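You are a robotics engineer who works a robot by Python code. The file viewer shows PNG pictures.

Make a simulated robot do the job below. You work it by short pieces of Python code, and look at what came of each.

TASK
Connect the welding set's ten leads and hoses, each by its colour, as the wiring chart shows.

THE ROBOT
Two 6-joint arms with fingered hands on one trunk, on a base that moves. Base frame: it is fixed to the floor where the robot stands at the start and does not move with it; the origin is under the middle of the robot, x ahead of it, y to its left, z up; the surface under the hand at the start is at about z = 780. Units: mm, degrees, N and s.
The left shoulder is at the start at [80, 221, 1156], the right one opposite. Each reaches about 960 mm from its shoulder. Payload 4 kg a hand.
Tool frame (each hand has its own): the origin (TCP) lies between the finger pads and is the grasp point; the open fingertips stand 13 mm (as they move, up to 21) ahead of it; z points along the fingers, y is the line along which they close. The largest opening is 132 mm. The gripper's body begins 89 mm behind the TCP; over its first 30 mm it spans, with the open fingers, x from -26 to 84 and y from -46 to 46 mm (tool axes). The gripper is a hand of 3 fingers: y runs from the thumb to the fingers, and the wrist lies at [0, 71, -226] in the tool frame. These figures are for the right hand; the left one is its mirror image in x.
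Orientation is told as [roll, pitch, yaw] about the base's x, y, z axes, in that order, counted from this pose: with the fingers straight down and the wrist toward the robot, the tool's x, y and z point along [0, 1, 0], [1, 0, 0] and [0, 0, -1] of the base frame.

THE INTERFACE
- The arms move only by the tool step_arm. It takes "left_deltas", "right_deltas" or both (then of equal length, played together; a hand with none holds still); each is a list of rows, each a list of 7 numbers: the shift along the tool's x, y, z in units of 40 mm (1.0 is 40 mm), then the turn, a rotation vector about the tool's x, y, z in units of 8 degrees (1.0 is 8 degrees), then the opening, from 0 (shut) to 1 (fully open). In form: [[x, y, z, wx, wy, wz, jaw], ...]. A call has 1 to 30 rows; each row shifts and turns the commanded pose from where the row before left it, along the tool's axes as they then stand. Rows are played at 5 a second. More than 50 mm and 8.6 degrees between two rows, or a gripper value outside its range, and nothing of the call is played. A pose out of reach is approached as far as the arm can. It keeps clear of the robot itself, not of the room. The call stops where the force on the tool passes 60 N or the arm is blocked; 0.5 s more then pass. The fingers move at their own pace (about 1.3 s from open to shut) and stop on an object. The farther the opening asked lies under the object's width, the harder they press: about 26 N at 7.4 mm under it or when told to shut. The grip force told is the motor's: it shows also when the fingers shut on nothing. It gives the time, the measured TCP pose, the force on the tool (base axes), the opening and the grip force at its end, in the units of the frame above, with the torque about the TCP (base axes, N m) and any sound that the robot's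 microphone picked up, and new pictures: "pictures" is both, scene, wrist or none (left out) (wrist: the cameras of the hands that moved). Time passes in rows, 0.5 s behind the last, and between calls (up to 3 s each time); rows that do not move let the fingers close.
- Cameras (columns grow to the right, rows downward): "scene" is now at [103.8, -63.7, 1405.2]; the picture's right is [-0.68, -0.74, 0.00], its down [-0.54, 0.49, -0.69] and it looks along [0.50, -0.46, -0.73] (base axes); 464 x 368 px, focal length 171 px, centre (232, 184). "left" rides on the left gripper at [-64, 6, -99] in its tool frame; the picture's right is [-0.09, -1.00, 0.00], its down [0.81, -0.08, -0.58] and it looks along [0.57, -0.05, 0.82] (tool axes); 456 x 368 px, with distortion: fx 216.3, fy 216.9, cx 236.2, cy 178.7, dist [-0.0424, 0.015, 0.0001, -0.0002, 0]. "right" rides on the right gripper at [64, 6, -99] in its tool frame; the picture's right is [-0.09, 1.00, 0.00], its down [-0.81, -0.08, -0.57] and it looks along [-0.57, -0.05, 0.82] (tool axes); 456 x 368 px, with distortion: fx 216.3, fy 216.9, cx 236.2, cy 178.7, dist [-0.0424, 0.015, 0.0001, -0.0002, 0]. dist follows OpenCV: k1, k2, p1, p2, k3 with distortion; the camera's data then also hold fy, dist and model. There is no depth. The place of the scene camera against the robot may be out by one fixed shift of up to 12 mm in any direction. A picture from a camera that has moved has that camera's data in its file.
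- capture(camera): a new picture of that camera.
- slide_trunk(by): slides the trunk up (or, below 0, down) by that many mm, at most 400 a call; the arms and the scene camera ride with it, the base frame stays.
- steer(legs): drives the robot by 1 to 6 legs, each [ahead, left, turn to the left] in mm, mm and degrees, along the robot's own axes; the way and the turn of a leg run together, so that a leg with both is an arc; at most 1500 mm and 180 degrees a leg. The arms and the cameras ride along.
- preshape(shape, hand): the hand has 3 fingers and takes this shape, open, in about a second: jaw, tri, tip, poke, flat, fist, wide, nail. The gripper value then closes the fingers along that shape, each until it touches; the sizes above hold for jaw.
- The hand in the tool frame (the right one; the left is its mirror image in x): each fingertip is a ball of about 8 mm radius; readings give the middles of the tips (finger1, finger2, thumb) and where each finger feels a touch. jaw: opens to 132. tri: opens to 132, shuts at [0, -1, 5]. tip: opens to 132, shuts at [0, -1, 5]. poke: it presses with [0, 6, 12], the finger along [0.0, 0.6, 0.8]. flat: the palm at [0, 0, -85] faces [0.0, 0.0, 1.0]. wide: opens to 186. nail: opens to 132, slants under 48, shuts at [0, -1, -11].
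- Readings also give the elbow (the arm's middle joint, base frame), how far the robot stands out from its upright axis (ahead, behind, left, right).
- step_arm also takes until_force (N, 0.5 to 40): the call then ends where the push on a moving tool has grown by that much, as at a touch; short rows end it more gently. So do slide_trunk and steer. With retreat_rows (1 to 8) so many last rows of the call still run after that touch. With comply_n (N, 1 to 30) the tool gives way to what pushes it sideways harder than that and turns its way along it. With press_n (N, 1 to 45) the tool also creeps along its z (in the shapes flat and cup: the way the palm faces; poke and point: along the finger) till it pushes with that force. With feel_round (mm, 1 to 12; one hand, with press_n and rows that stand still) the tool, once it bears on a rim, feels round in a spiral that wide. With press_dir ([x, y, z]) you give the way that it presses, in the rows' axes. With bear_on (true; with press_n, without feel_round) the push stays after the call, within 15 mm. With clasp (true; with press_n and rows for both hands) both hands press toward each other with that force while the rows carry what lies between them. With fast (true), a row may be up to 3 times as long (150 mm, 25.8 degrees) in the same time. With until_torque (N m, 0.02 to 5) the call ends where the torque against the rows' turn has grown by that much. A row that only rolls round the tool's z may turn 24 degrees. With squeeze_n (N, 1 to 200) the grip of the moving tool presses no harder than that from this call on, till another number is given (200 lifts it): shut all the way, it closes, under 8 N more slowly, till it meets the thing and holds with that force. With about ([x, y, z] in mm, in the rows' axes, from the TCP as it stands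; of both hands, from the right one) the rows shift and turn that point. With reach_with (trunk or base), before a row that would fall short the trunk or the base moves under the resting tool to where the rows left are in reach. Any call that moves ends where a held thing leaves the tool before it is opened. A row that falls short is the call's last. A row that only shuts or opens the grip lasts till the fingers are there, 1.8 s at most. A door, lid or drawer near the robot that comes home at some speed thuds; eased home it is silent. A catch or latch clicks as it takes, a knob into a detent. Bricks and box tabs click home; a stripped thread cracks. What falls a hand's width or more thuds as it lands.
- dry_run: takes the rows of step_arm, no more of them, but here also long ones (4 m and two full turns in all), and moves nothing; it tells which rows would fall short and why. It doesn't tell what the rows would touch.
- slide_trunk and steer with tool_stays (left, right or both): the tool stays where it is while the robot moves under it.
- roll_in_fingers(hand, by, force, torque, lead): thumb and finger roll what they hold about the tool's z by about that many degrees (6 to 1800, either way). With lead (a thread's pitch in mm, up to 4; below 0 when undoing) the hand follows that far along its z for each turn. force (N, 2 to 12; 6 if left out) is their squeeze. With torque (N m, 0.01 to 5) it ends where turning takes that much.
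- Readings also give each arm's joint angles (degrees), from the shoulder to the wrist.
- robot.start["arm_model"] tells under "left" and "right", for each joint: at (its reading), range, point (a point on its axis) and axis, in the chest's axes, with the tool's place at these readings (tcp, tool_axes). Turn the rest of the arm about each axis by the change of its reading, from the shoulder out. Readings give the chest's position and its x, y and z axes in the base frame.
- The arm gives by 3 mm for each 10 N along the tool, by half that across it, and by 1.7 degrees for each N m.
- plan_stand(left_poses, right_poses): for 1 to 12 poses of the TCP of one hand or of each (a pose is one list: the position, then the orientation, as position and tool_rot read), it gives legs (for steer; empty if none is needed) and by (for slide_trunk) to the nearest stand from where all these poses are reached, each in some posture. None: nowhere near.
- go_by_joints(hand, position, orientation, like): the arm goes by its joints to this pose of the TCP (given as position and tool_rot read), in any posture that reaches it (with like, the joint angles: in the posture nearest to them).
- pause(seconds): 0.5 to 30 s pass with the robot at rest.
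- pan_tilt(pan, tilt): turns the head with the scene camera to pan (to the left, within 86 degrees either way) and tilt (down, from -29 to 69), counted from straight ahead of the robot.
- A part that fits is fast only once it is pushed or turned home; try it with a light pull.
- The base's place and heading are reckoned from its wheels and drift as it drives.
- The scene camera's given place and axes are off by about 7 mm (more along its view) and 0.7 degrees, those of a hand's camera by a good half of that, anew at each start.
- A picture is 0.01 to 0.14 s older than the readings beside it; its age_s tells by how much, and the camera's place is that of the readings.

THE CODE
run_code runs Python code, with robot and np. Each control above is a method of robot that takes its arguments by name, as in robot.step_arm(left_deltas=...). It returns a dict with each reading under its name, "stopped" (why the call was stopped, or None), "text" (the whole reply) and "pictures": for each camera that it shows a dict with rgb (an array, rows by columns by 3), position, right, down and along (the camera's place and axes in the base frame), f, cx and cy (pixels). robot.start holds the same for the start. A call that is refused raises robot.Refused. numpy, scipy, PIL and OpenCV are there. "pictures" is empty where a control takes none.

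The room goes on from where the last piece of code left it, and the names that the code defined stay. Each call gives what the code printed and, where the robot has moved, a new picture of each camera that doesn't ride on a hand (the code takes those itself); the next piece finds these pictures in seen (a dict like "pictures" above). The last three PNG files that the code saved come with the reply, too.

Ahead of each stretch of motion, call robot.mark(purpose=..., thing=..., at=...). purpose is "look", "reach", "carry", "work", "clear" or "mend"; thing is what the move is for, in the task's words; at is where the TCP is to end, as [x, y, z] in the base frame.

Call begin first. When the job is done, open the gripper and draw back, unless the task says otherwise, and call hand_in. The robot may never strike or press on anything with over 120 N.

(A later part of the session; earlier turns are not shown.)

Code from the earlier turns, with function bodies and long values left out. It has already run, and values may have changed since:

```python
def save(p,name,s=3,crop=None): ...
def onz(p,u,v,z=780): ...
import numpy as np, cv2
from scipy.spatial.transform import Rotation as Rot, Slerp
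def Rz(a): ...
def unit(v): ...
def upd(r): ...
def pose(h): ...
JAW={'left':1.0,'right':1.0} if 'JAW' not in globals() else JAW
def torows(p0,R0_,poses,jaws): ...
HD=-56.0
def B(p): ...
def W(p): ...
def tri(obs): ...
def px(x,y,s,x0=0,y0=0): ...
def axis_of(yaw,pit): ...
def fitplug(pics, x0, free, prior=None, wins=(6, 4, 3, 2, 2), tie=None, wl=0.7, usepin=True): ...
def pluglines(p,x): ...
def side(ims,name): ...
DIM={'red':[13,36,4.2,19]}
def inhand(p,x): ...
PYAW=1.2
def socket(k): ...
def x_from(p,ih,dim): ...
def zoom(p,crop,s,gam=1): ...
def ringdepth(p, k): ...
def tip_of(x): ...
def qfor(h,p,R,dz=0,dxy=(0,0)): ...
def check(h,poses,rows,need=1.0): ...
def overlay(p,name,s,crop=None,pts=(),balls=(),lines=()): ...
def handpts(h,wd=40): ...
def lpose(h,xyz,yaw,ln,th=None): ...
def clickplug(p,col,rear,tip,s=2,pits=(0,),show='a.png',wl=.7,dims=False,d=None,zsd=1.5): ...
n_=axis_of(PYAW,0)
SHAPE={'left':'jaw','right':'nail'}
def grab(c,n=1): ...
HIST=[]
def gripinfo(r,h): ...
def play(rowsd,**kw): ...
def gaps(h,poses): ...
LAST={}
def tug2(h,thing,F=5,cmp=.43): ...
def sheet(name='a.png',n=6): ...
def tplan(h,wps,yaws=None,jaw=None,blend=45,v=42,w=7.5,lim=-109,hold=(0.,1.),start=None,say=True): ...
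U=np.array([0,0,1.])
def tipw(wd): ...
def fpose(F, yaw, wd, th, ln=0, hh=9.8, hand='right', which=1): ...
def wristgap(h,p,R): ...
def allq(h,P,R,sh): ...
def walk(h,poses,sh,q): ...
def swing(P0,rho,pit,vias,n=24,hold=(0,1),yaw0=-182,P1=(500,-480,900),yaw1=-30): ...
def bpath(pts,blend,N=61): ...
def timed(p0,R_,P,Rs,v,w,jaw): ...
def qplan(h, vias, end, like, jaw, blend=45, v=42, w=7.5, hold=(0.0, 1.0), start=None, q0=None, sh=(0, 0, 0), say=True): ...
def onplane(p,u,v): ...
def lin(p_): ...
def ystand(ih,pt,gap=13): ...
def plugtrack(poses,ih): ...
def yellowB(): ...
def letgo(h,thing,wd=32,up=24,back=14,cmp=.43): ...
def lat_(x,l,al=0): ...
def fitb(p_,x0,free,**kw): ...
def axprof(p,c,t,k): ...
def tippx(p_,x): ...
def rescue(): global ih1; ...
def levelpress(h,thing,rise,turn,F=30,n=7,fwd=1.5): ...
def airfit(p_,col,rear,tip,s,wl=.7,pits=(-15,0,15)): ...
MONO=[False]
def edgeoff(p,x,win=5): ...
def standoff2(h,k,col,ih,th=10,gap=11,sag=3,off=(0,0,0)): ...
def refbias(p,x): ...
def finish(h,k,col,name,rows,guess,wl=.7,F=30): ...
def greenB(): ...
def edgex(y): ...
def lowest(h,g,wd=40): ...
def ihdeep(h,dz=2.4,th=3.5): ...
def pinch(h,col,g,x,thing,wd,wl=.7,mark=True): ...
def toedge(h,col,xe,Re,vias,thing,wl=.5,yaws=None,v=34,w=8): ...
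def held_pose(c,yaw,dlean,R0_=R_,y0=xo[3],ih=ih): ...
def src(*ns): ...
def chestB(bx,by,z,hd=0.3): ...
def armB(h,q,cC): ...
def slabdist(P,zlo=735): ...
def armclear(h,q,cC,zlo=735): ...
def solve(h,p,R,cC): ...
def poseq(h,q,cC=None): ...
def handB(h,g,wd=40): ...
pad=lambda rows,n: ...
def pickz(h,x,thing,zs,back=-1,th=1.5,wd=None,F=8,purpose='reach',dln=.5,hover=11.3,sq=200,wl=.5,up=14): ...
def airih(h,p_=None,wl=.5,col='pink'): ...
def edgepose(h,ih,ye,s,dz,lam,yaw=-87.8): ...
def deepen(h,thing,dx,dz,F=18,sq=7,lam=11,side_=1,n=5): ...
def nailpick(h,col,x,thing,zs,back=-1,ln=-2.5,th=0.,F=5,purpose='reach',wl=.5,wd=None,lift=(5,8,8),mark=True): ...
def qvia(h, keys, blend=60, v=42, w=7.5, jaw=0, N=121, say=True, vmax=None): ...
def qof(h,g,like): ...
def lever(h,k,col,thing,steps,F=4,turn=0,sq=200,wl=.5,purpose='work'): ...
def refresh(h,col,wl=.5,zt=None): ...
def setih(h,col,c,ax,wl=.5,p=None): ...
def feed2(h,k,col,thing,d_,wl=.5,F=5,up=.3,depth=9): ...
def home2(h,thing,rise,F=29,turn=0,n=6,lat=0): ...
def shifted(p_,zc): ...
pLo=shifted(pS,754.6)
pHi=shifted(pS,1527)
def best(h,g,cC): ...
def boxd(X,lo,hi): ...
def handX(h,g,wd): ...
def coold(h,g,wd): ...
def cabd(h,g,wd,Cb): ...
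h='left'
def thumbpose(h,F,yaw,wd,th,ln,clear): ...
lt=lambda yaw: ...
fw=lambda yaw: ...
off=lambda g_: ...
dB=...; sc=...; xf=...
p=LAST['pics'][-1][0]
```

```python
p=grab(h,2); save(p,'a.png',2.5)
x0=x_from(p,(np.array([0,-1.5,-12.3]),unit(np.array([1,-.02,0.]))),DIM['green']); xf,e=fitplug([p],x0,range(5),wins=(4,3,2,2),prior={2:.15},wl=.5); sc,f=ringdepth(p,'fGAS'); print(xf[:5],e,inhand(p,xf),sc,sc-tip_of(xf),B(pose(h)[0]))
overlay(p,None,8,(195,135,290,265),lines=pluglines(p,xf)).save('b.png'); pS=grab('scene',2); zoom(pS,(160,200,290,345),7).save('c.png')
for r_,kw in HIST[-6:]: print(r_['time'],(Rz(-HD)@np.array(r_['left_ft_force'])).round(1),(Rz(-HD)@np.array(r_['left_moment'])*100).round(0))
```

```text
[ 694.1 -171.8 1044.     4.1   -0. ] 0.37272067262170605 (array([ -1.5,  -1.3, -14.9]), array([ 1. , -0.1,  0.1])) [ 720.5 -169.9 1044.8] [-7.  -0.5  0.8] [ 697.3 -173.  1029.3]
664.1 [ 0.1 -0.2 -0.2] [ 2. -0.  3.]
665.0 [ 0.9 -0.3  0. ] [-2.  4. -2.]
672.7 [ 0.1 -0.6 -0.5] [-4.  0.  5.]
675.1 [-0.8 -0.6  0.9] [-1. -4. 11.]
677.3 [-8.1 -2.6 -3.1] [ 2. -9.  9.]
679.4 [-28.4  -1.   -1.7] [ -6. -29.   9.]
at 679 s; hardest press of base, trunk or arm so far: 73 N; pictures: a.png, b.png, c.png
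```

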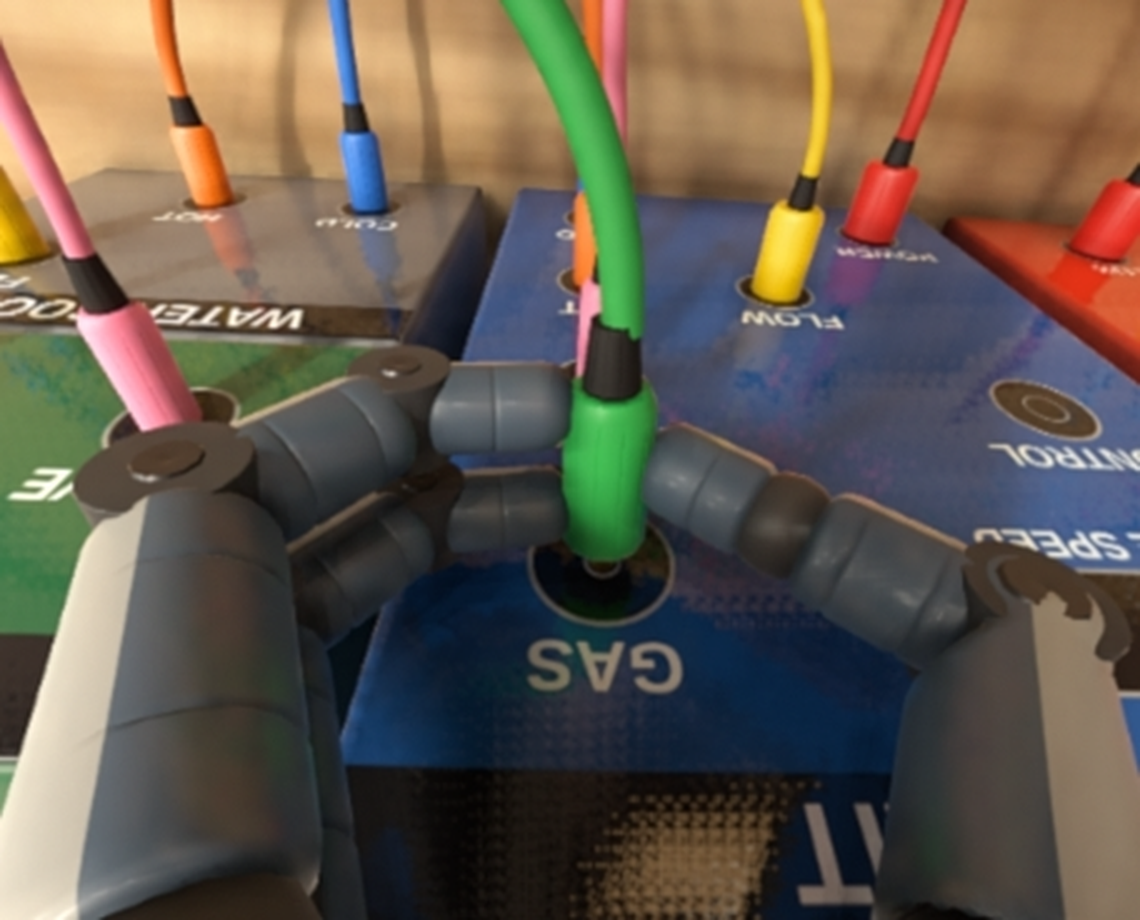

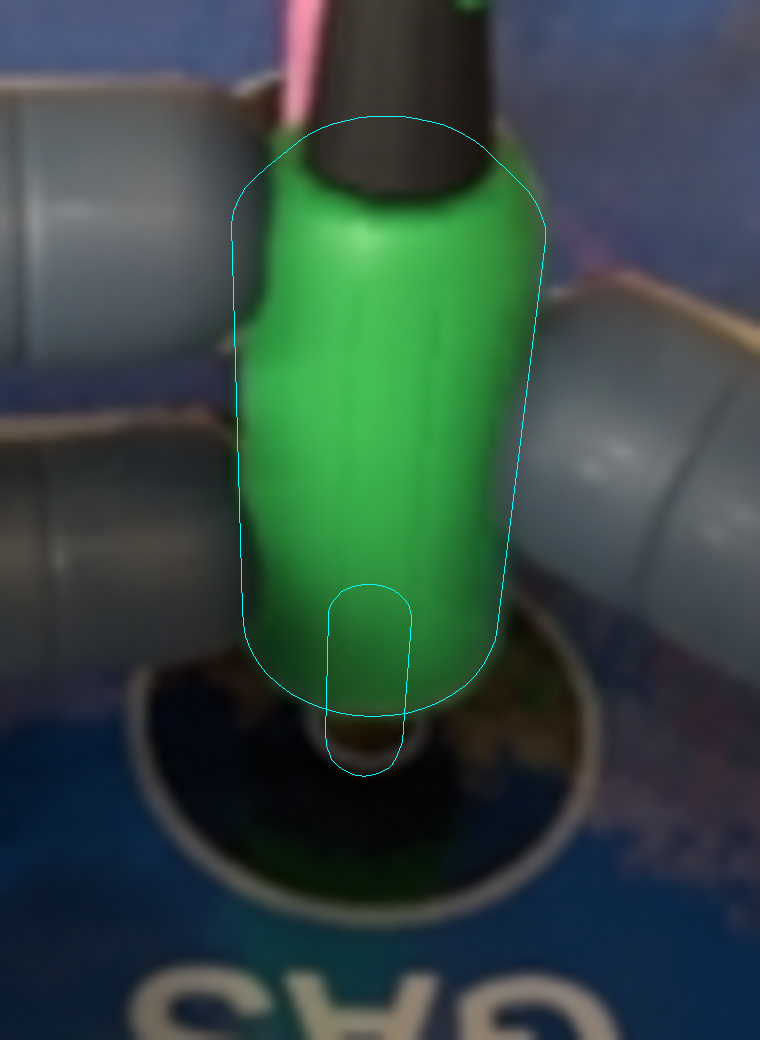

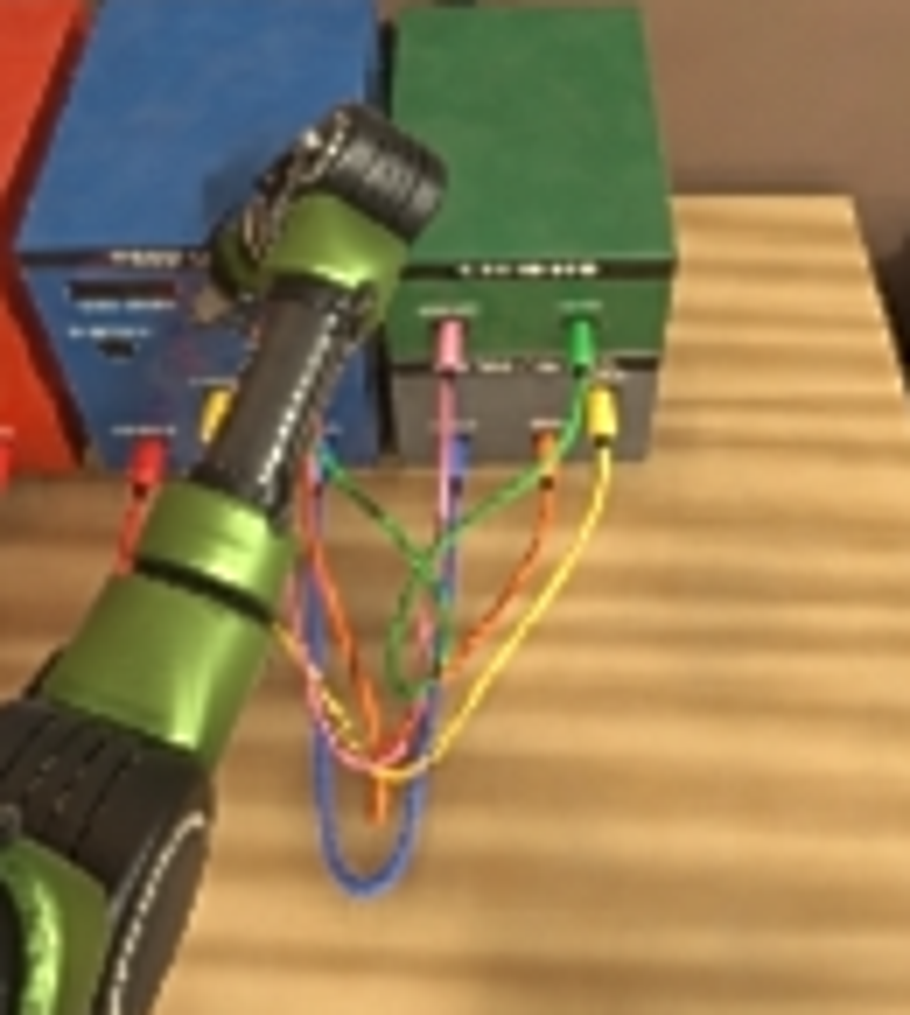

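```python
def align_press(h,thing,dpitch,dyaw,rise=0,lat=0,F=30,n=6,reach=23,up=15):
    p0,R_=pose(h); ax=np.cross(U,n_); hole=p0+reach*n_+up*U; poses=[]
    for t in (.6,1):
        Rr=Rz(dyaw*t)@Rot.from_rotvec(-ax*np.radians(dpitch*t)).as_matrix(); poses.append((hole+Rr@(p0-hole)+(rise*U+lat*ax)*t,Rr@R_))
    rows=torows(p0,R_,poses,[0,0])+[[0]*7]*(n-2)
    robot.mark(purpose='work',thing=thing,at=(p0+8*n_).round().tolist())
    r=play({h:rows},press_n=F,press_dir=(R_.T@axis_of(PYAW,2)).tolist(),squeeze_n=200); gripinfo(r,h); print('  went',Rz(-HD)@(pose(h)[0]-p0),r.get('heard')); LAST['pics'].append((grab(h),[]))
    if 'snap' in (r.get('heard') or ''):
        r2,Fp=tug2(h,thing,F=8,cmp=.5); LAST['pics'].append((grab(h),[]))
    sheet(n=3); return r
r=align_press(h,'green plug into feed unit GAS',-3,-1,rise=.5,lat=.3,F=31)
```

```text
t 680.9 stopped: None {'heard': 'snap'}
  left [429.6, -603.0, 1032.9] [3.6, 0.2, -147.4] F [-15.0, 20.4, -0.7] M [-0.19, -0.07, 0.05] w 11.9 g 25.7 q [ -14.8   24.8   72.9  -40.6 -101.5  -83. ]
  >> left_mean force: [-11.87, 17.62, 0.04]
  >> left_touch: [[-12.1, 9.6, -11.7], [11.8, 8.2, -12.3], [0.4, -8.0, -12.8]]
  >> right_mean force: [-0.19, -0.11, 0.01]
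  >> left joints allow a turn about the tool's z of: [90.0, -30.0]
  >> heard: snap
  >> hardest press of base, trunk or arm so far: 73 N
  >> stops so far: 2
  t 680.9 width 11.9 tips [[-11.8, 14.5, -12.3], [12.5, 12.5, -10.9], [0.4, -14.1, -13.2]] touch [[-12.1, 9.6, -11.7], [11.8, 8.2, -12.3], [0.4, -8.0, -12.8]] F [-25.3  -1.   -0.7] M [ -5. -20.   5.]
  went [8.1 0.7 3.6] snap
t 681.8 stopped: None {}
  left [428.6, -600.9, 1031.8] [4.0, 0.1, -147.3] F [4.3, -4.4, 0.1] M [0.08, 0.1, 0.08] w 11.9 g 25.8 q [ -15.    23.2   75.9  -40.8 -102.2  -83.3]
  >> left_touch: [[-11.7, 9.0, -12.6], [11.0, 6.8, -11.5], [-0.6, -8.4, -12.9]]
  >> left joints allow a turn about the tool's z of: [90.0, -20.0]
  >> hardest press of base, trunk or arm so far: 73 N
  >> stops so far: 2
  pull: commanded 16.7, went [-2.6  0.5 -0.9] F [6.1 1.1 0.1] width 11.9
at 682 s; hardest press of base, trunk or arm so far: 73 N; pictures: scene, a.png
```

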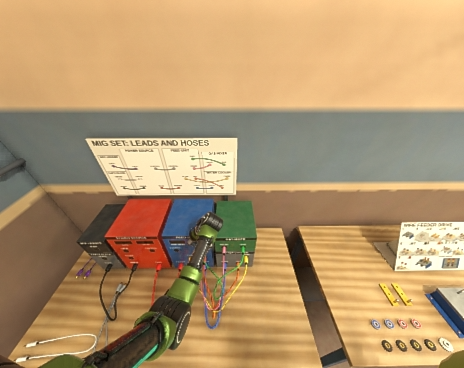

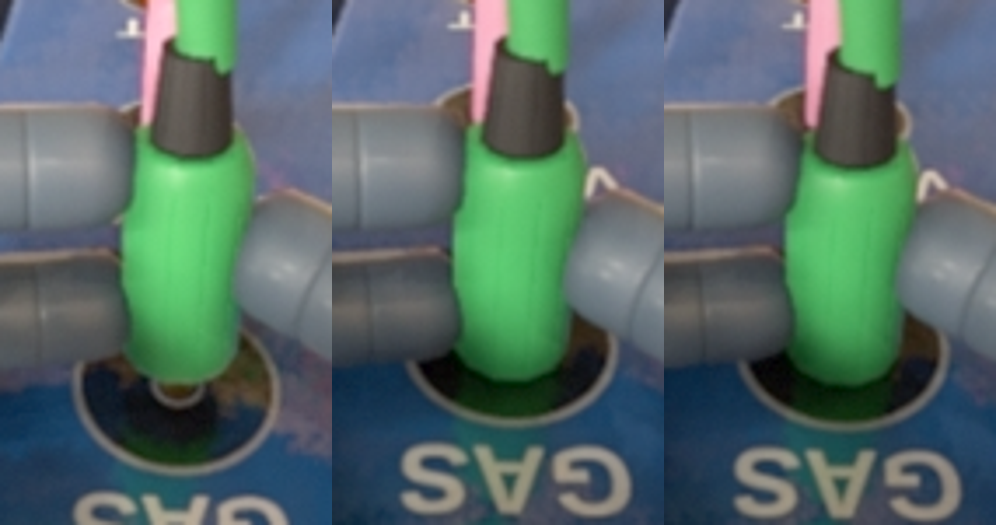

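```python
r=letgo(h,'green plug in feed unit GAS',wd=34,up=26,back=20); p=grab(h); zoom(p,(130,90,340,300),3).save('a.png')
gT=lpose(h,[575,-75,1060],0,0,12); poses,rows=tplan(h,[(W([630,-135,1085]),None),gT],jaw=34/132,blend=40,v=40,lim=-110); check(h,poses,rows,.5); print(np.array([B(p_) for p_,_ in poses]).round().T)
robot.mark(purpose='reach',thing='grey plug',at=W([590,290,800]).round().tolist())
r=play({h:rows}); r=robot.steer(legs=[[-8,335,0]]); upd(r); print(r['stopped'],r['robot x, y, heading'],B(np.r_[r['robot x, y, heading'][:2],0]),B(r['left_position']))
p=grab(h,2); save(p,'b.png',3); pA=p; pS=grab('scene',3); zoom(pS,(70,220,260,368),6).save('c.png')
```

```text
t 684.4 stopped: None {}
  left [414.1, -583.0, 1056.9] [4.0, 0.1, -147.4] F [-0.7, 1.0, 1.1] M [0.04, -0.01, 0.0] w 33.6 g 0.1 q [ -15.8   20.2   84.4  -41.8 -106.9  -86.6]
  >> left joints allow a turn about the tool's z of: [90.0, -10.0]
  >> hardest press of base, trunk or arm so far: 73 N
  >> stops so far: 2
  max tilt 0 left margin 6.9 end q [  -6.   -2.  113.  -42. -100.  -91.]
[[ 666.  636.  608.  585.  575.]
 [-163. -139. -111.  -86.  -75.]
 [1065. 1078. 1075. 1065. 1060.]]
t 686.6 stopped: None {}
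  left [436.7, -441.0, 1058.3] [12.2, -0.2, -145.9] F [0.1, 0.8, -0.1] M [-0.01, -0.01, -0.01] w 33.6 g 0.1 q [ -6.2  -2.5 113.  -41.5 -99.9 -91. ]
  >> left joints allow a turn about the tool's z of: [80.0, -20.0]
  >> hardest press of base, trunk or arm so far: 73 N
  >> stops so far: 2
None [212.1, 0.2, -55.7] [ 83.7 -15.3   0. ] [ 566.3  238.4 1059.1]
at 689 s; hardest press of base, trunk or arm so far: 73 N; pictures: scene, a.png, b.png, c.png
```

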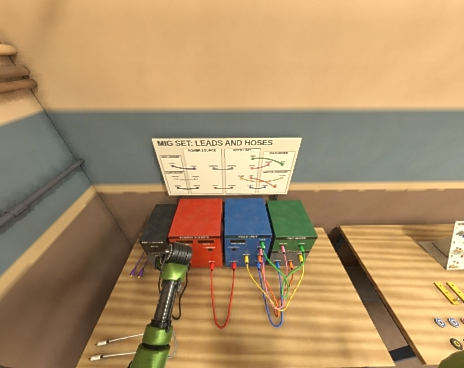

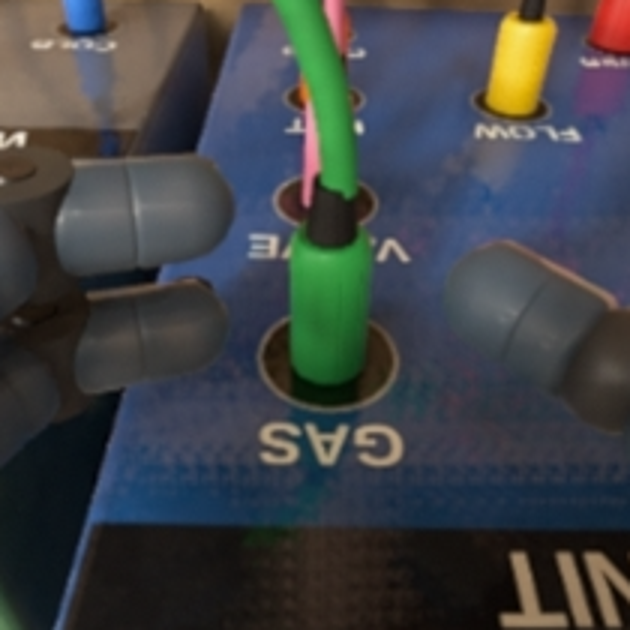

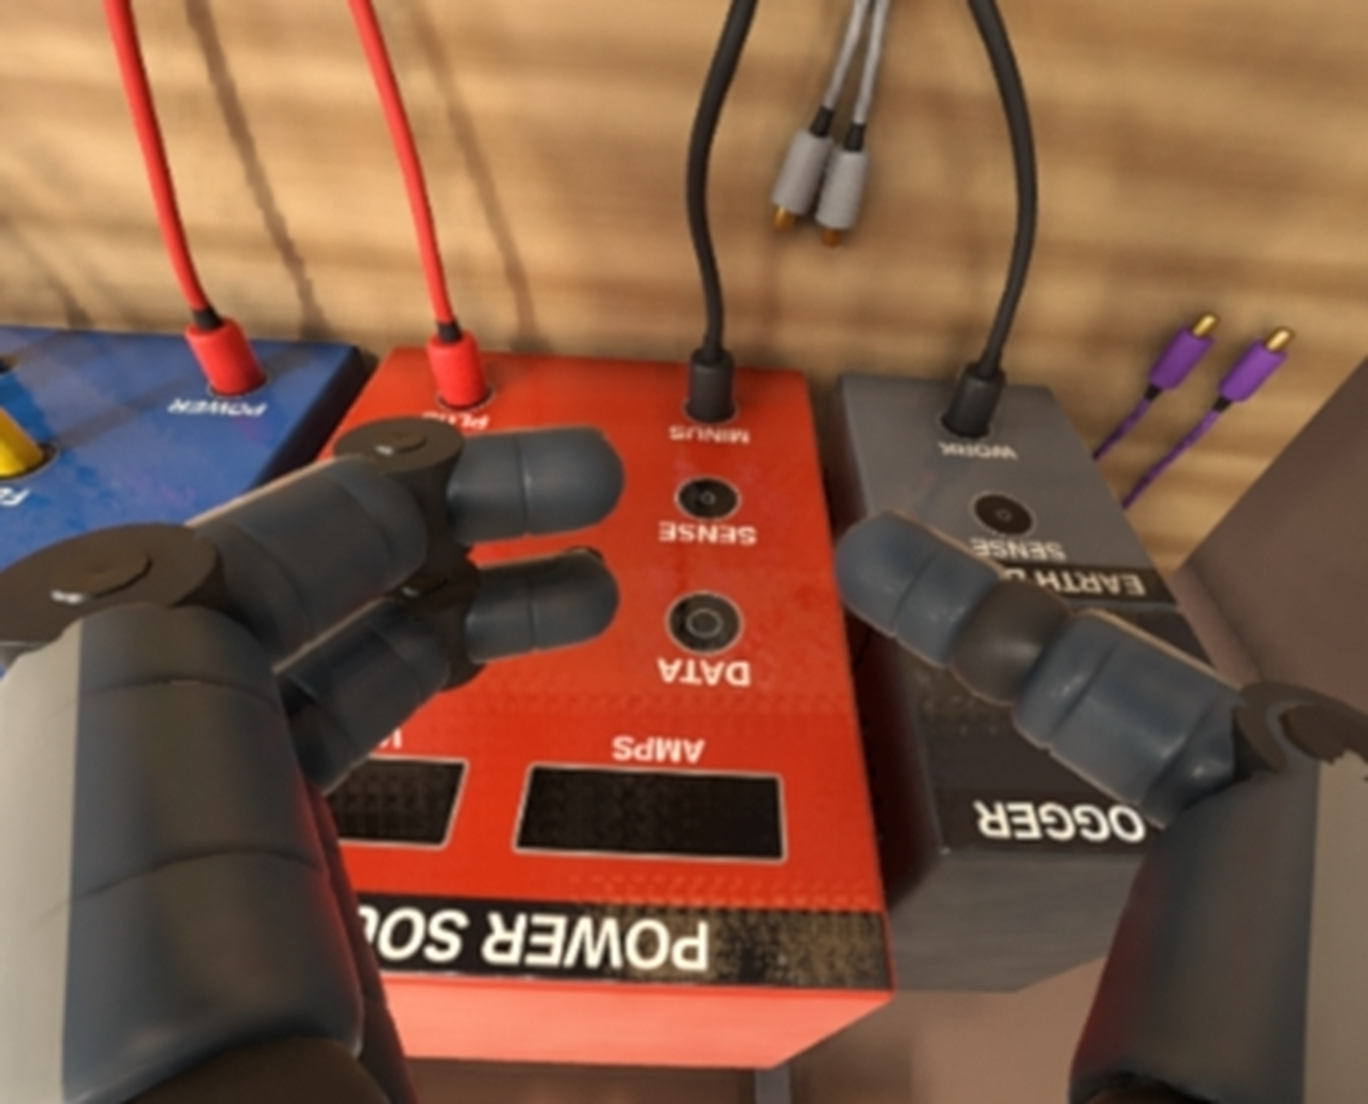

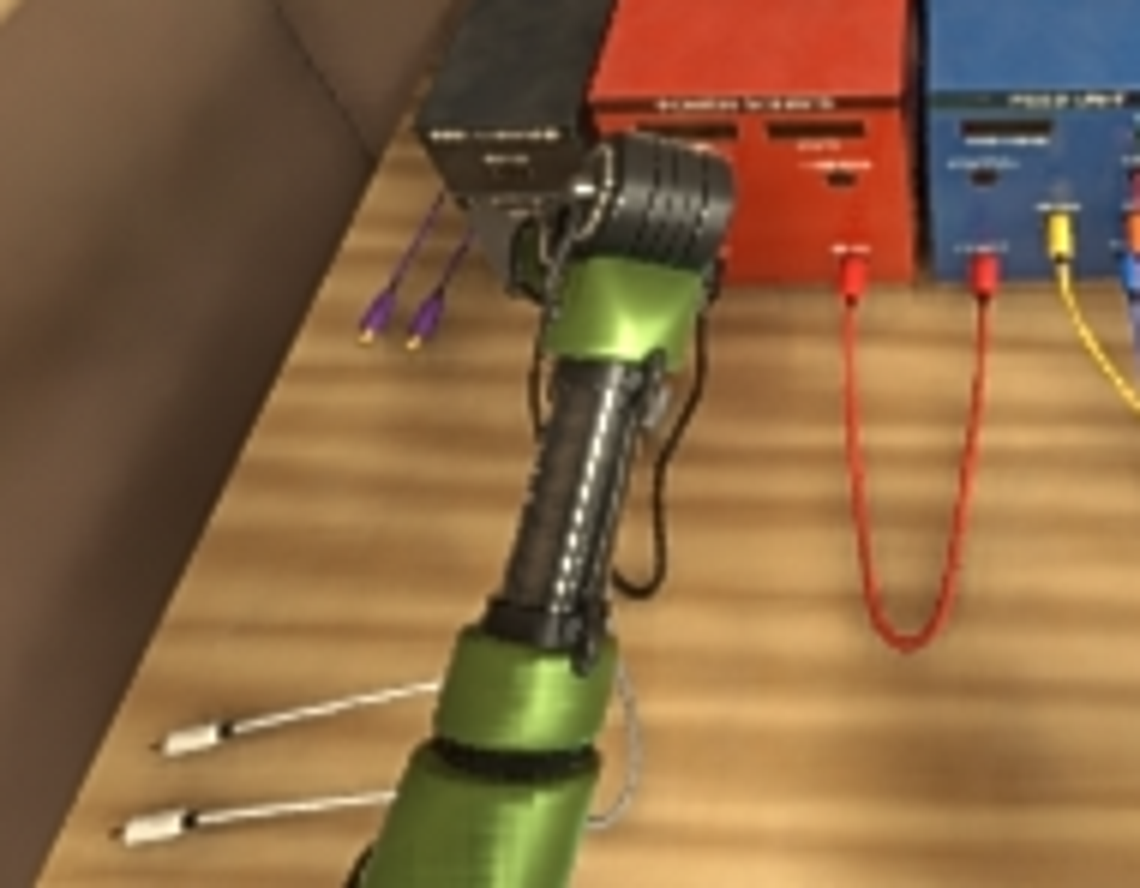

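```python
for k in ('pDATA','pSENSE','eSENSE'):
    try: sc,f=ringdepth(pA,k); print(k,sc,sc-socket(k),f['err'],f['n'])
    except Exception as e_: print(k,e_)
MONO[0]=True
G1=clickplug(pA,'grey',(851,155),(831,245),s=3,dims=True,d=[10,35,4.5,15],wl=.5,show=None); G2=clickplug(pA,'grey',(817,138),(779,230),s=3,dims=True,d=[10,35,4.5,15],wl=.5,show=None)
MONO[0]=False
P1=clickplug(pA,'purple',(1160,385),(1214,315),s=3,dims=True,d=[9.5,35,5,17],wl=.5,show=None); P2=clickplug(pA,'purple',(1228,398),(1290,329),s=3,dims=True,d=[9.5,35,5,17],wl=.5,show=None)
side([overlay(pA,None,9,(245,30,305,95),lines=pluglines(pA,G1)+pluglines(pA,G2)),overlay(pA,None,9,(372,90,442,150),lines=pluglines(pA,P1)+pluglines(pA,P2))],'a.png')
def match(loq,hiq,s_,x0,y0):
    hi=np.array([px(*q,s_,x0,y0) for q in hiq]); s=np.r_[0,np.cumsum(np.linalg.norm(np.diff(hi,axis=0),axis=1))]; ss=np.linspace(0,s[-1],120); H=np.c_[np.interp(ss,s,hi[:,0]),np.interp(ss,s,hi[:,1])]; out=[]
    for q in loq:
        res=[tri([(pLo,*px(*q,3)),(pHi,*h_)]) for h_ in H]; e=np.array([max(r_[1]) for r_ in res]); j=e.argmin(); out.append(np.r_[B(res[j][0]),e[j]])
    return np.array(out).round()
print(match([(468,378),(440,378),(412,376),(402,400),(400,450),(397,495),(378,517)],[(398,150),(397,165),(394,185),(386,205),(380,225),(380,265),(376,282),(368,286)],3,60,200))
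print(match([(330,370),(312,385),(305,420),(325,465),(355,505)],[(324,150),(319,170),(316,195),(323,228),(335,252),(350,272),(365,285)],3,60,200))
for z in (805,820,835): print(z,[B(onz(pA,*px(*q,3),z)).round()[:2].tolist() for q in [(745,0),(715,80),(697,170),(710,270),(712,345)]],[B(onz(pA,*px(*q,3),z)).round()[:2].tolist() for q in [(980,0),(1015,100),(1027,190),(1015,285),(992,360)]])
```

```text
pDATA [704.3 246.3 981.8] [-0.  -0.5  0.9] 0.07324929852271672 90
pSENSE [704.  246.2 907.9] [-0.2 -0.5  2.1] 0.08327041849828162 89
eSENSE [698.2 394.  908.9] [-0.4 -2.7  2.9] 0.09462278765678456 87
grey [593.9 302.5 790.9  -1.6   0.    9.6  34.8   5.4  13.3] err 0.15 click length 44.0
grey [589.  282.5 790.9 -15.3   0.   11.5  34.    4.5  13.2] err 0.25 click length 46.0
purple [667.7 529.8 790.4 176.4   0.    9.4  30.6   2.3  12.3] err 0.09 click length 48.4
purple [670.5 580.1 790.4 176.1   0.    9.3  29.5   2.3  11.7] err 0.08 click length 49.5
[[628. 237. 835.   0.]
 [568. 234. 857.   0.]
 [527. 235. 873.   0.]
 [504. 236. 863.   0.]
 [474. 234. 835.   0.]
 [457. 239. 805.   0.]
 [446. 253. 792.   0.]]
[[650. 390. 833.   0.]
 [610. 384. 833.   0.]
 [434. 262. 877.   0.]
 [451. 278. 834.   0.]
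 [453. 273. 798.   0.]]
805 [[524.0, 244.0], [552.0, 234.0], [589.0, 229.0], [637.0, 240.0], [681.0, 245.0]] [[514.0, 338.0], [546.0, 367.0], [582.0, 388.0], [628.0, 403.0], [674.0, 409.0]]
820 [[522.0, 243.0], [549.0, 234.0], [585.0, 229.0], [630.0, 239.0], [672.0, 244.0]] [[513.0, 333.0], [543.0, 361.0], [577.0, 381.0], [622.0, 395.0], [665.0, 401.0]]
835 [[520.0, 242.0], [546.0, 234.0], [580.0, 229.0], [624.0, 239.0], [664.0, 244.0]] [[512.0, 328.0], [541.0, 355.0], [573.0, 374.0], [615.0, 387.0], [657.0, 393.0]]
at 689 s; hardest press of base, trunk or arm so far: 73 N; pictures: a.png
```

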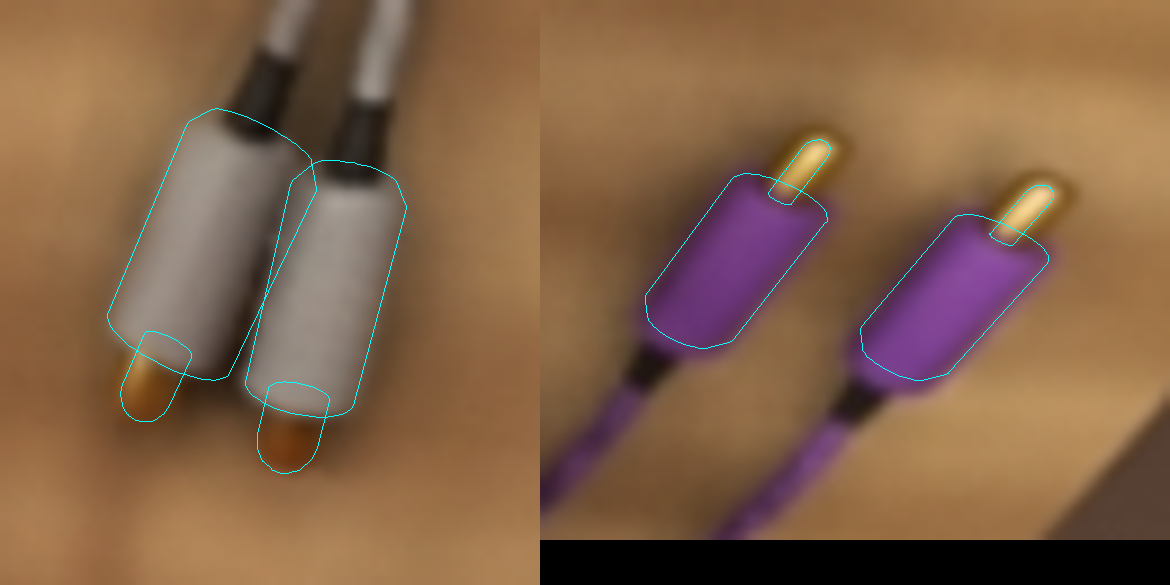

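```python
DIM['grey']=[9.6,34.8,5.4,13.4]; DIM['purple']=[9.4,35,4.6,15]
MONO[0]=True
for G in (G1,G2): G[5:]=DIM['grey']
G1,e1=fitplug([pA],G1,[0,1,3],wins=(3,2,2),wl=.5); G2[1]-=1.5; G2[3]=-12; G2,e2=fitplug([pA],G2,[0,1,3],wins=(2,1.5,1.5),wl=.5); print(G1[:5],e1,G2[:5],e2)
def poly3(P,n=6): return np.concatenate([np.linspace(a,b,n,endpoint=False) for a,b in zip(P[:-1],P[1:])]+[[P[-1]]])
blR=poly3(np.array([(704,245,830),(668,244,831),(624,239,836),(580,229,852),(545,234,868),(520,238,868),(504,236,860),(474,234,835),(457,239,805),(446,253,792)],float))
blL=poly3(np.array([(699,395,830),(658,394,832),(616,388,833),(574,375,830),(543,360,822),(513,335,815),(470,295,800),(446,262,792)],float))
for z in (1460,1500,1540):
    cC=chestB(84,-15,z); print(z,[best(h,g_,cC)[0] for g_ in (lpose(h,[618,220,812],0,10,2),lpose(h,[589,293,794],-10,-1,1),lpose(h,[589,293,900],-10,-1,1),lpose(h,[690,108,985],2,0,8),lpose(h,[695,-22,985],2,0,8),lpose(h,[355,570,780],92,-2.5,0),lpose(h,[305,565,780],92,-2.5,0),lpose(h,[680,397,895],2,0,10),lpose(h,[685,247,895],2,0,10))])
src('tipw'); print([tipw(w_) for w_ in (30,60,100,132)])
```

```text
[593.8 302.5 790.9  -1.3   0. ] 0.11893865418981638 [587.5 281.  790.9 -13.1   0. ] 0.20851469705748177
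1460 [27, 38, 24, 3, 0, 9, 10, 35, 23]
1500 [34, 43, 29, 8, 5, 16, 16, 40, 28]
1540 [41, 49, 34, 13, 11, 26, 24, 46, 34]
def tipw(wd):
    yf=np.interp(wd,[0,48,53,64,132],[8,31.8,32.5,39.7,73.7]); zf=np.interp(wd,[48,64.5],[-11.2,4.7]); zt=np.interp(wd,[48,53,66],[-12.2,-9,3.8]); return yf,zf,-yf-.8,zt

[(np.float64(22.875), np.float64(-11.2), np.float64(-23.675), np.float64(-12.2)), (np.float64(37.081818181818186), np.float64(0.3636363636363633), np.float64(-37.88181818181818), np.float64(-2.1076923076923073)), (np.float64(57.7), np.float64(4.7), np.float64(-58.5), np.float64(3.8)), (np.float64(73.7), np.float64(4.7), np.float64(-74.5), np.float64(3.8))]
at 689 s; hardest press of base, trunk or arm so far: 73 N; pictures: none, as the robot has not moved
```

```python
def openX(h,g,wd):
    yf,zf,yt,zt=tipw(max(wd,66)); k=(wd/2+8)/74; L=[]
    kf=48+24*(wd-14)/118; kt=52+20*(wd-14)/118; w=wd/2+8
    for sx in (12,-12): L.append([((sx,w,4.8),8.3),((sx,w+(kf-w)*.55,-14),9),((sx,kf,-40),11.5),((sx,35,-90),12)])
    L.append([((0,-w-.8,3.8),8.3),((0,-w-(kt-w)*.55,-14),10),((0,-kt,-42),13),((0,-35,-92),13)]); P,Rr_=[],[]
    for ch in L:
        for (a,ra),(b,rb) in zip(ch[:-1],ch[1:]):
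            for t in np.linspace(0,1,6): P.append(np.array(a)*(1-t)+np.array(b)*t); Rr_.append(ra*(1-t)+rb*t)
    P2,R2=handpts(h,wd); P=np.r_[P,P2[6:]]; Rr_=np.r_[Rr_,R2[6:]]; return np.array([B(g[0]+g[1]@a) for a in P]),Rr_
def cabj(h,g,wd,Cb,r=4):
    X,R_=openX(h,g,wd); D=np.linalg.norm(X[:,None]-np.array(Cb)[None,:,:3],axis=2)-R_[:,None]-r; return round(float(D.min()),1)
gk=fpose([619.5,288],0,125,2,-8,9.6,'left',0); print(B(gk[0]),[B(gk[0]+gk[1]@np.array(t)).round(1) for t in ([-12,70,4.7],[12,70,4.7],[0,-71,3.8])],qfor(h,*gk),wristgap(h,*gk))
print([qfor(h,*g_)[0] for g_ in (lpose(h,[589,293,794],-10,-1,1),lpose(h,[355,570,780],92,-2.5,0))])
poses,rows=tplan(h,[(gk[0]+150*U-12*n_,None),(gk[0]+26*U,gk[1])],jaw=125/132,blend=50,v=38,lim=-110,hold=(0,.6)); check(h,poses,rows,.5)
print([(cabj(h,g_,125,blR),cabj(h,g_,125,blL)) for g_ in poses+[gk]],gaps(h,poses))
```

```text
[631.3 356.8 805.3] [array([619.5, 288.2, 790.5]), array([643.5, 288.1, 791.4]), array([631.5, 427.6, 811.5])] (-99, None) (np.float64(35.102949833691014), np.float64(1030.753484228944))
[35.1, -99]
  max tilt 0 left margin 17.5 end q [  6.  24.  36. -54. -65. -69.]
[(168.3, 208.5), (140.6, 182.0), (117.8, 157.2), (102.4, 134.5), (87.7, 109.6), (65.7, 80.1), (43.3, 49.7), (33.0, 29.9), (30.0, 25.1), (24.6, 18.7)] 25.88989670039752
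at 689 s; hardest press of base, trunk or arm so far: 73 N; pictures: scene
```

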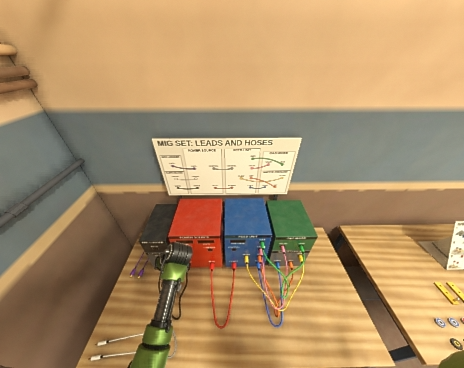

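```python
robot.mark(purpose='reach',thing='grey plugs, to part them',at=gk[0].round().tolist())
r=robot.preshape(shape='jaw',hand=h); upd(r); SHAPE[h]='jaw'; JAW[h]=1
r=robot.slide_trunk(by=-45); upd(r); print(r['chest position'],qfor(h,*gk))
poses,rows=tplan(h,[(gk[0]+130*U-12*n_,None),(gk[0]+26*U,gk[1])],jaw=125/132,blend=50,v=36,lim=-110,hold=(0,.6)); check(h,poses,rows,.5)
cl=[(cabj(h,g_,125,blR),cabj(h,g_,125,blL)) for g_ in poses]; print(cl); assert np.min(cl)>8
r=play({h:rows}); gripinfo(r,h); p=grab(h,2)
G1b,e1=fitplug([p],G1,[0,1,3],wins=(4,3,2,2),wl=.5); G2b,e2=fitplug([p],G2,[0,1,3],wins=(3,2,1.5),wl=.5); print(G1b[:5],e1,G2b[:5],e2)
overlay(p,None,3,lines=pluglines(p,G1b)+pluglines(p,G2b)).save('a.png')
```

```text
[213.2, -0.5, 1527.2] (35.6, array([  5.,  21.,  46., -52., -69., -74.]))
  max tilt 0 left margin 17.1 end q [  5.  18.  55. -50. -73. -79.]
[(128.4, 167.0), (106.3, 146.3), (89.8, 127.5), (80.9, 110.8), (72.8, 92.1), (57.1, 69.4), (40.1, 44.8), (32.7, 29.0), (30.0, 25.1)]
t 693.4 stopped: None {}
  left [825.8, -244.7, 832.0] [2.2, 8.1, -146.0] F [-0.1, -0.5, 0.6] M [0.01, 0.0, -0.01] w 125.2 g 0.1 q [  5.5  16.8  56.6 -50.4 -73.1 -79.7]
  >> left joints allow a turn about the tool's z of: [70.0, -280.0]
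  >> hardest press of base, trunk or arm so far: 73 N
  >> stops so far: 2
  t 693.4 width 125.2 tips [[-12.3, 70.9, 5.2], [12.4, 70.7, 4.9], [0.2, -71.9, 3.6]] touch None F [ 0.4 -0.4  0.6] M [ 1.  1. -1.]
[592.4 301.7 790.9  -0.6   0. ] 0.427980847223041 [587.  279.7 790.9 -12.4   0. ] 0.42964897844910005
at 693 s; hardest press of base, trunk or arm so far: 73 N; pictures: scene, a.png
```

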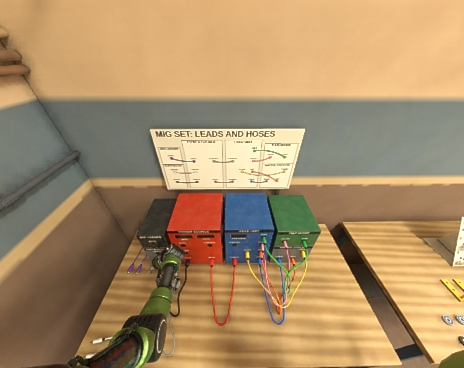

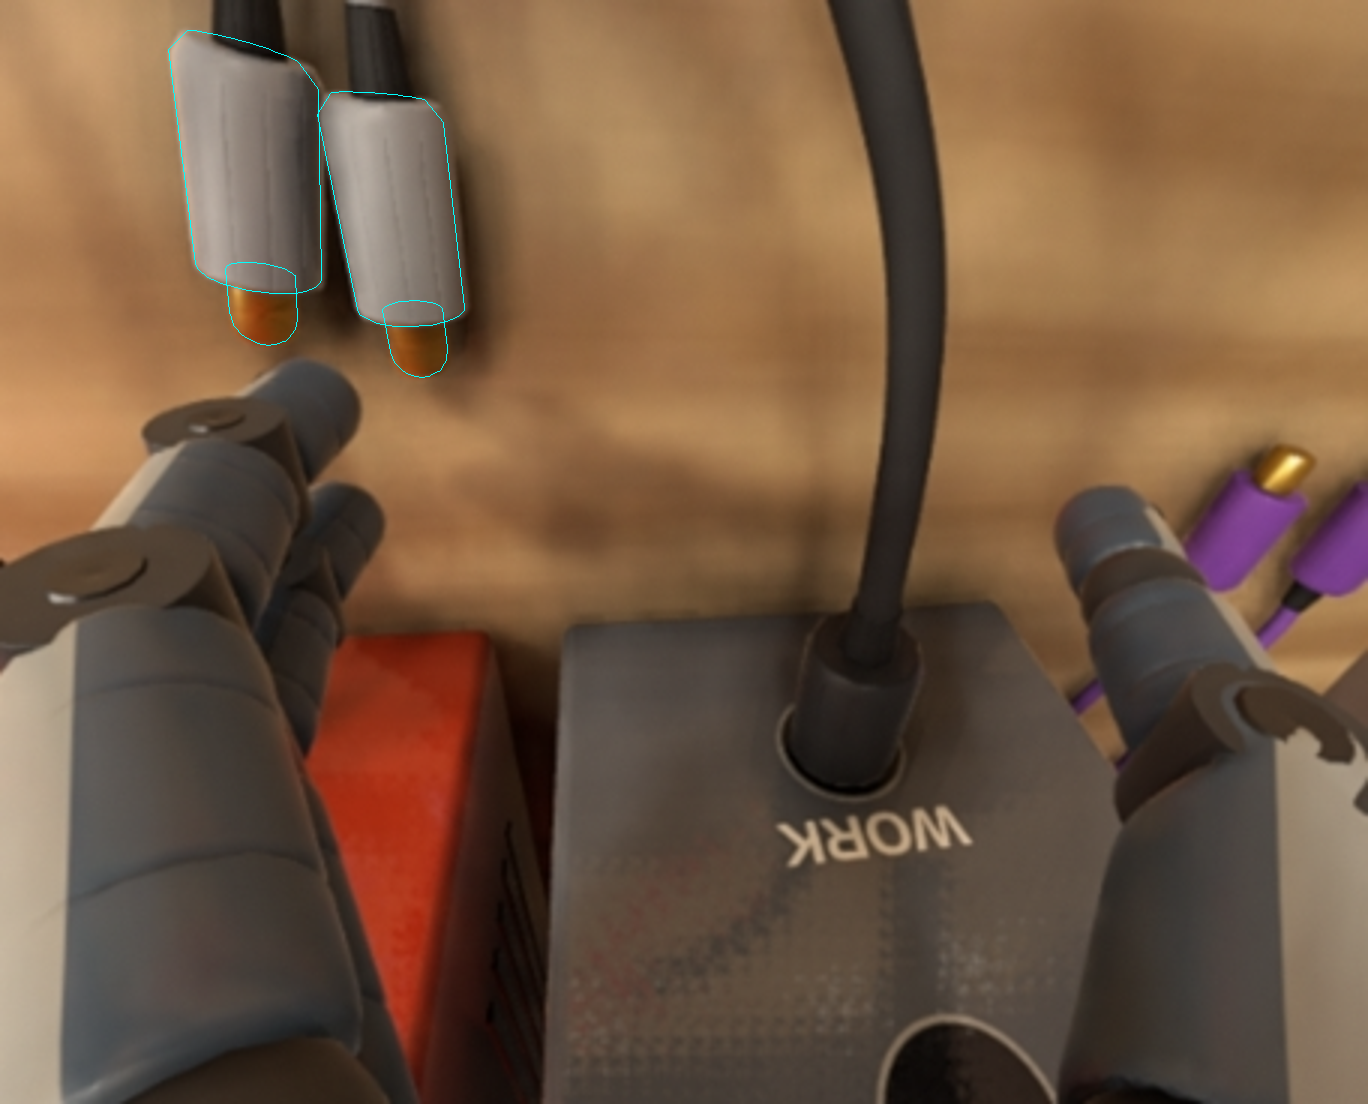

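```python
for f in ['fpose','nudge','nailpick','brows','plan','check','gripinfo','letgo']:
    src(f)
h='left'
p=grab('left'); sc=grab('scene')
save(p,'a.png',2.5); save(sc,'b.png',2.5)
print(B(pose(h)[0]),SHAPE,JAW)
```

```text
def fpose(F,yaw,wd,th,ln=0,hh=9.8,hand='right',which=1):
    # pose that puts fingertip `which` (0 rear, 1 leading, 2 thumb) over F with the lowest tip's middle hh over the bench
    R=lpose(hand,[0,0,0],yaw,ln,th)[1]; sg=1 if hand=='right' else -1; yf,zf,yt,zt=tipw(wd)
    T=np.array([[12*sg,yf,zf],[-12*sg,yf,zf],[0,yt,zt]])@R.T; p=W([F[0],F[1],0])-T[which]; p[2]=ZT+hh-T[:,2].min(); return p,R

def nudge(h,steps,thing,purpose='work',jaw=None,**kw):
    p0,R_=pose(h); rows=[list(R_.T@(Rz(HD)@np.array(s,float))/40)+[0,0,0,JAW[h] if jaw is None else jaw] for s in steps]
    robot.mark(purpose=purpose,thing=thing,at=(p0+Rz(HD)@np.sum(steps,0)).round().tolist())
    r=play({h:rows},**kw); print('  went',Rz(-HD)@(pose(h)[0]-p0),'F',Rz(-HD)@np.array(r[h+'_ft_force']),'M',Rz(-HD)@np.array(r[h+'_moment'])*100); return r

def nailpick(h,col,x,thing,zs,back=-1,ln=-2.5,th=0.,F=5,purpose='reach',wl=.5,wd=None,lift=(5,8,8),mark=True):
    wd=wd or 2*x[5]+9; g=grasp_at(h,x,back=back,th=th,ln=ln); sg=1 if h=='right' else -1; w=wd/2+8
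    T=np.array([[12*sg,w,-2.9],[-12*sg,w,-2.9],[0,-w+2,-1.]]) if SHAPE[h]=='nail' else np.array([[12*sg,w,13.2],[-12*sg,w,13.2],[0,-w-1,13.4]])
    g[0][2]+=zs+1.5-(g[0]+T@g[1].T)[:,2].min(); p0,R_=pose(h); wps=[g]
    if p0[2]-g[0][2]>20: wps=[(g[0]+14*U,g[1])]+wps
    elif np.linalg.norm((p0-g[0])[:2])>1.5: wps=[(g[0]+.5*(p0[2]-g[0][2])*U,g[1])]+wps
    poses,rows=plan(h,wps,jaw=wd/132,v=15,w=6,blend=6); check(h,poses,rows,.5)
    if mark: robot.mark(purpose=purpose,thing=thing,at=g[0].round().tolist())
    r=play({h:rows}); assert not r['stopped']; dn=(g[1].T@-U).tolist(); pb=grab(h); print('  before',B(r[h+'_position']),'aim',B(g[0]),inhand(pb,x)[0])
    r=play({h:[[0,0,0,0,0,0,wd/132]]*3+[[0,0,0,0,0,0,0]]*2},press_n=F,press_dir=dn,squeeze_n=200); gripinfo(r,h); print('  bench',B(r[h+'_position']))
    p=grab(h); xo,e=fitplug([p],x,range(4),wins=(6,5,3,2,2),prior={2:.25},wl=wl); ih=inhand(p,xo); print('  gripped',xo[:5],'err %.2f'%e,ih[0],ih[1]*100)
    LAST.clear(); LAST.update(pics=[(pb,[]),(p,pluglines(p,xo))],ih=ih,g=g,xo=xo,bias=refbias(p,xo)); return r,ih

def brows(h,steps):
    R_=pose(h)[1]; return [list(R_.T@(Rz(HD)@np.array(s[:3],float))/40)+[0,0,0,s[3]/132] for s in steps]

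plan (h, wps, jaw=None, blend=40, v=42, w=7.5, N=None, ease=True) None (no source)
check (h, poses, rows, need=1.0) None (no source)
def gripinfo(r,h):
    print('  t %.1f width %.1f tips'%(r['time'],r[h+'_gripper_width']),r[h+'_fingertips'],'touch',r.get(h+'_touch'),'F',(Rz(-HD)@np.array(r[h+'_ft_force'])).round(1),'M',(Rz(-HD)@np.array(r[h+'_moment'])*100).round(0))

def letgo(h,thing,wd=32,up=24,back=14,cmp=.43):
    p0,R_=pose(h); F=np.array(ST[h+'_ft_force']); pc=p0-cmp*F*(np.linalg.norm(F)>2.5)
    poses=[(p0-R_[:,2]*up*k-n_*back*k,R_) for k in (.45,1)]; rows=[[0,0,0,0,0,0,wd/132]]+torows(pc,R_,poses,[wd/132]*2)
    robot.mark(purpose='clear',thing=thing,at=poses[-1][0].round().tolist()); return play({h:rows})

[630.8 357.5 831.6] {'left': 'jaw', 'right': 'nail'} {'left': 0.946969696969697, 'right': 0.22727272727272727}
at 693 s; hardest press of base, trunk or arm so far: 73 N; pictures: a.png, b.png
```

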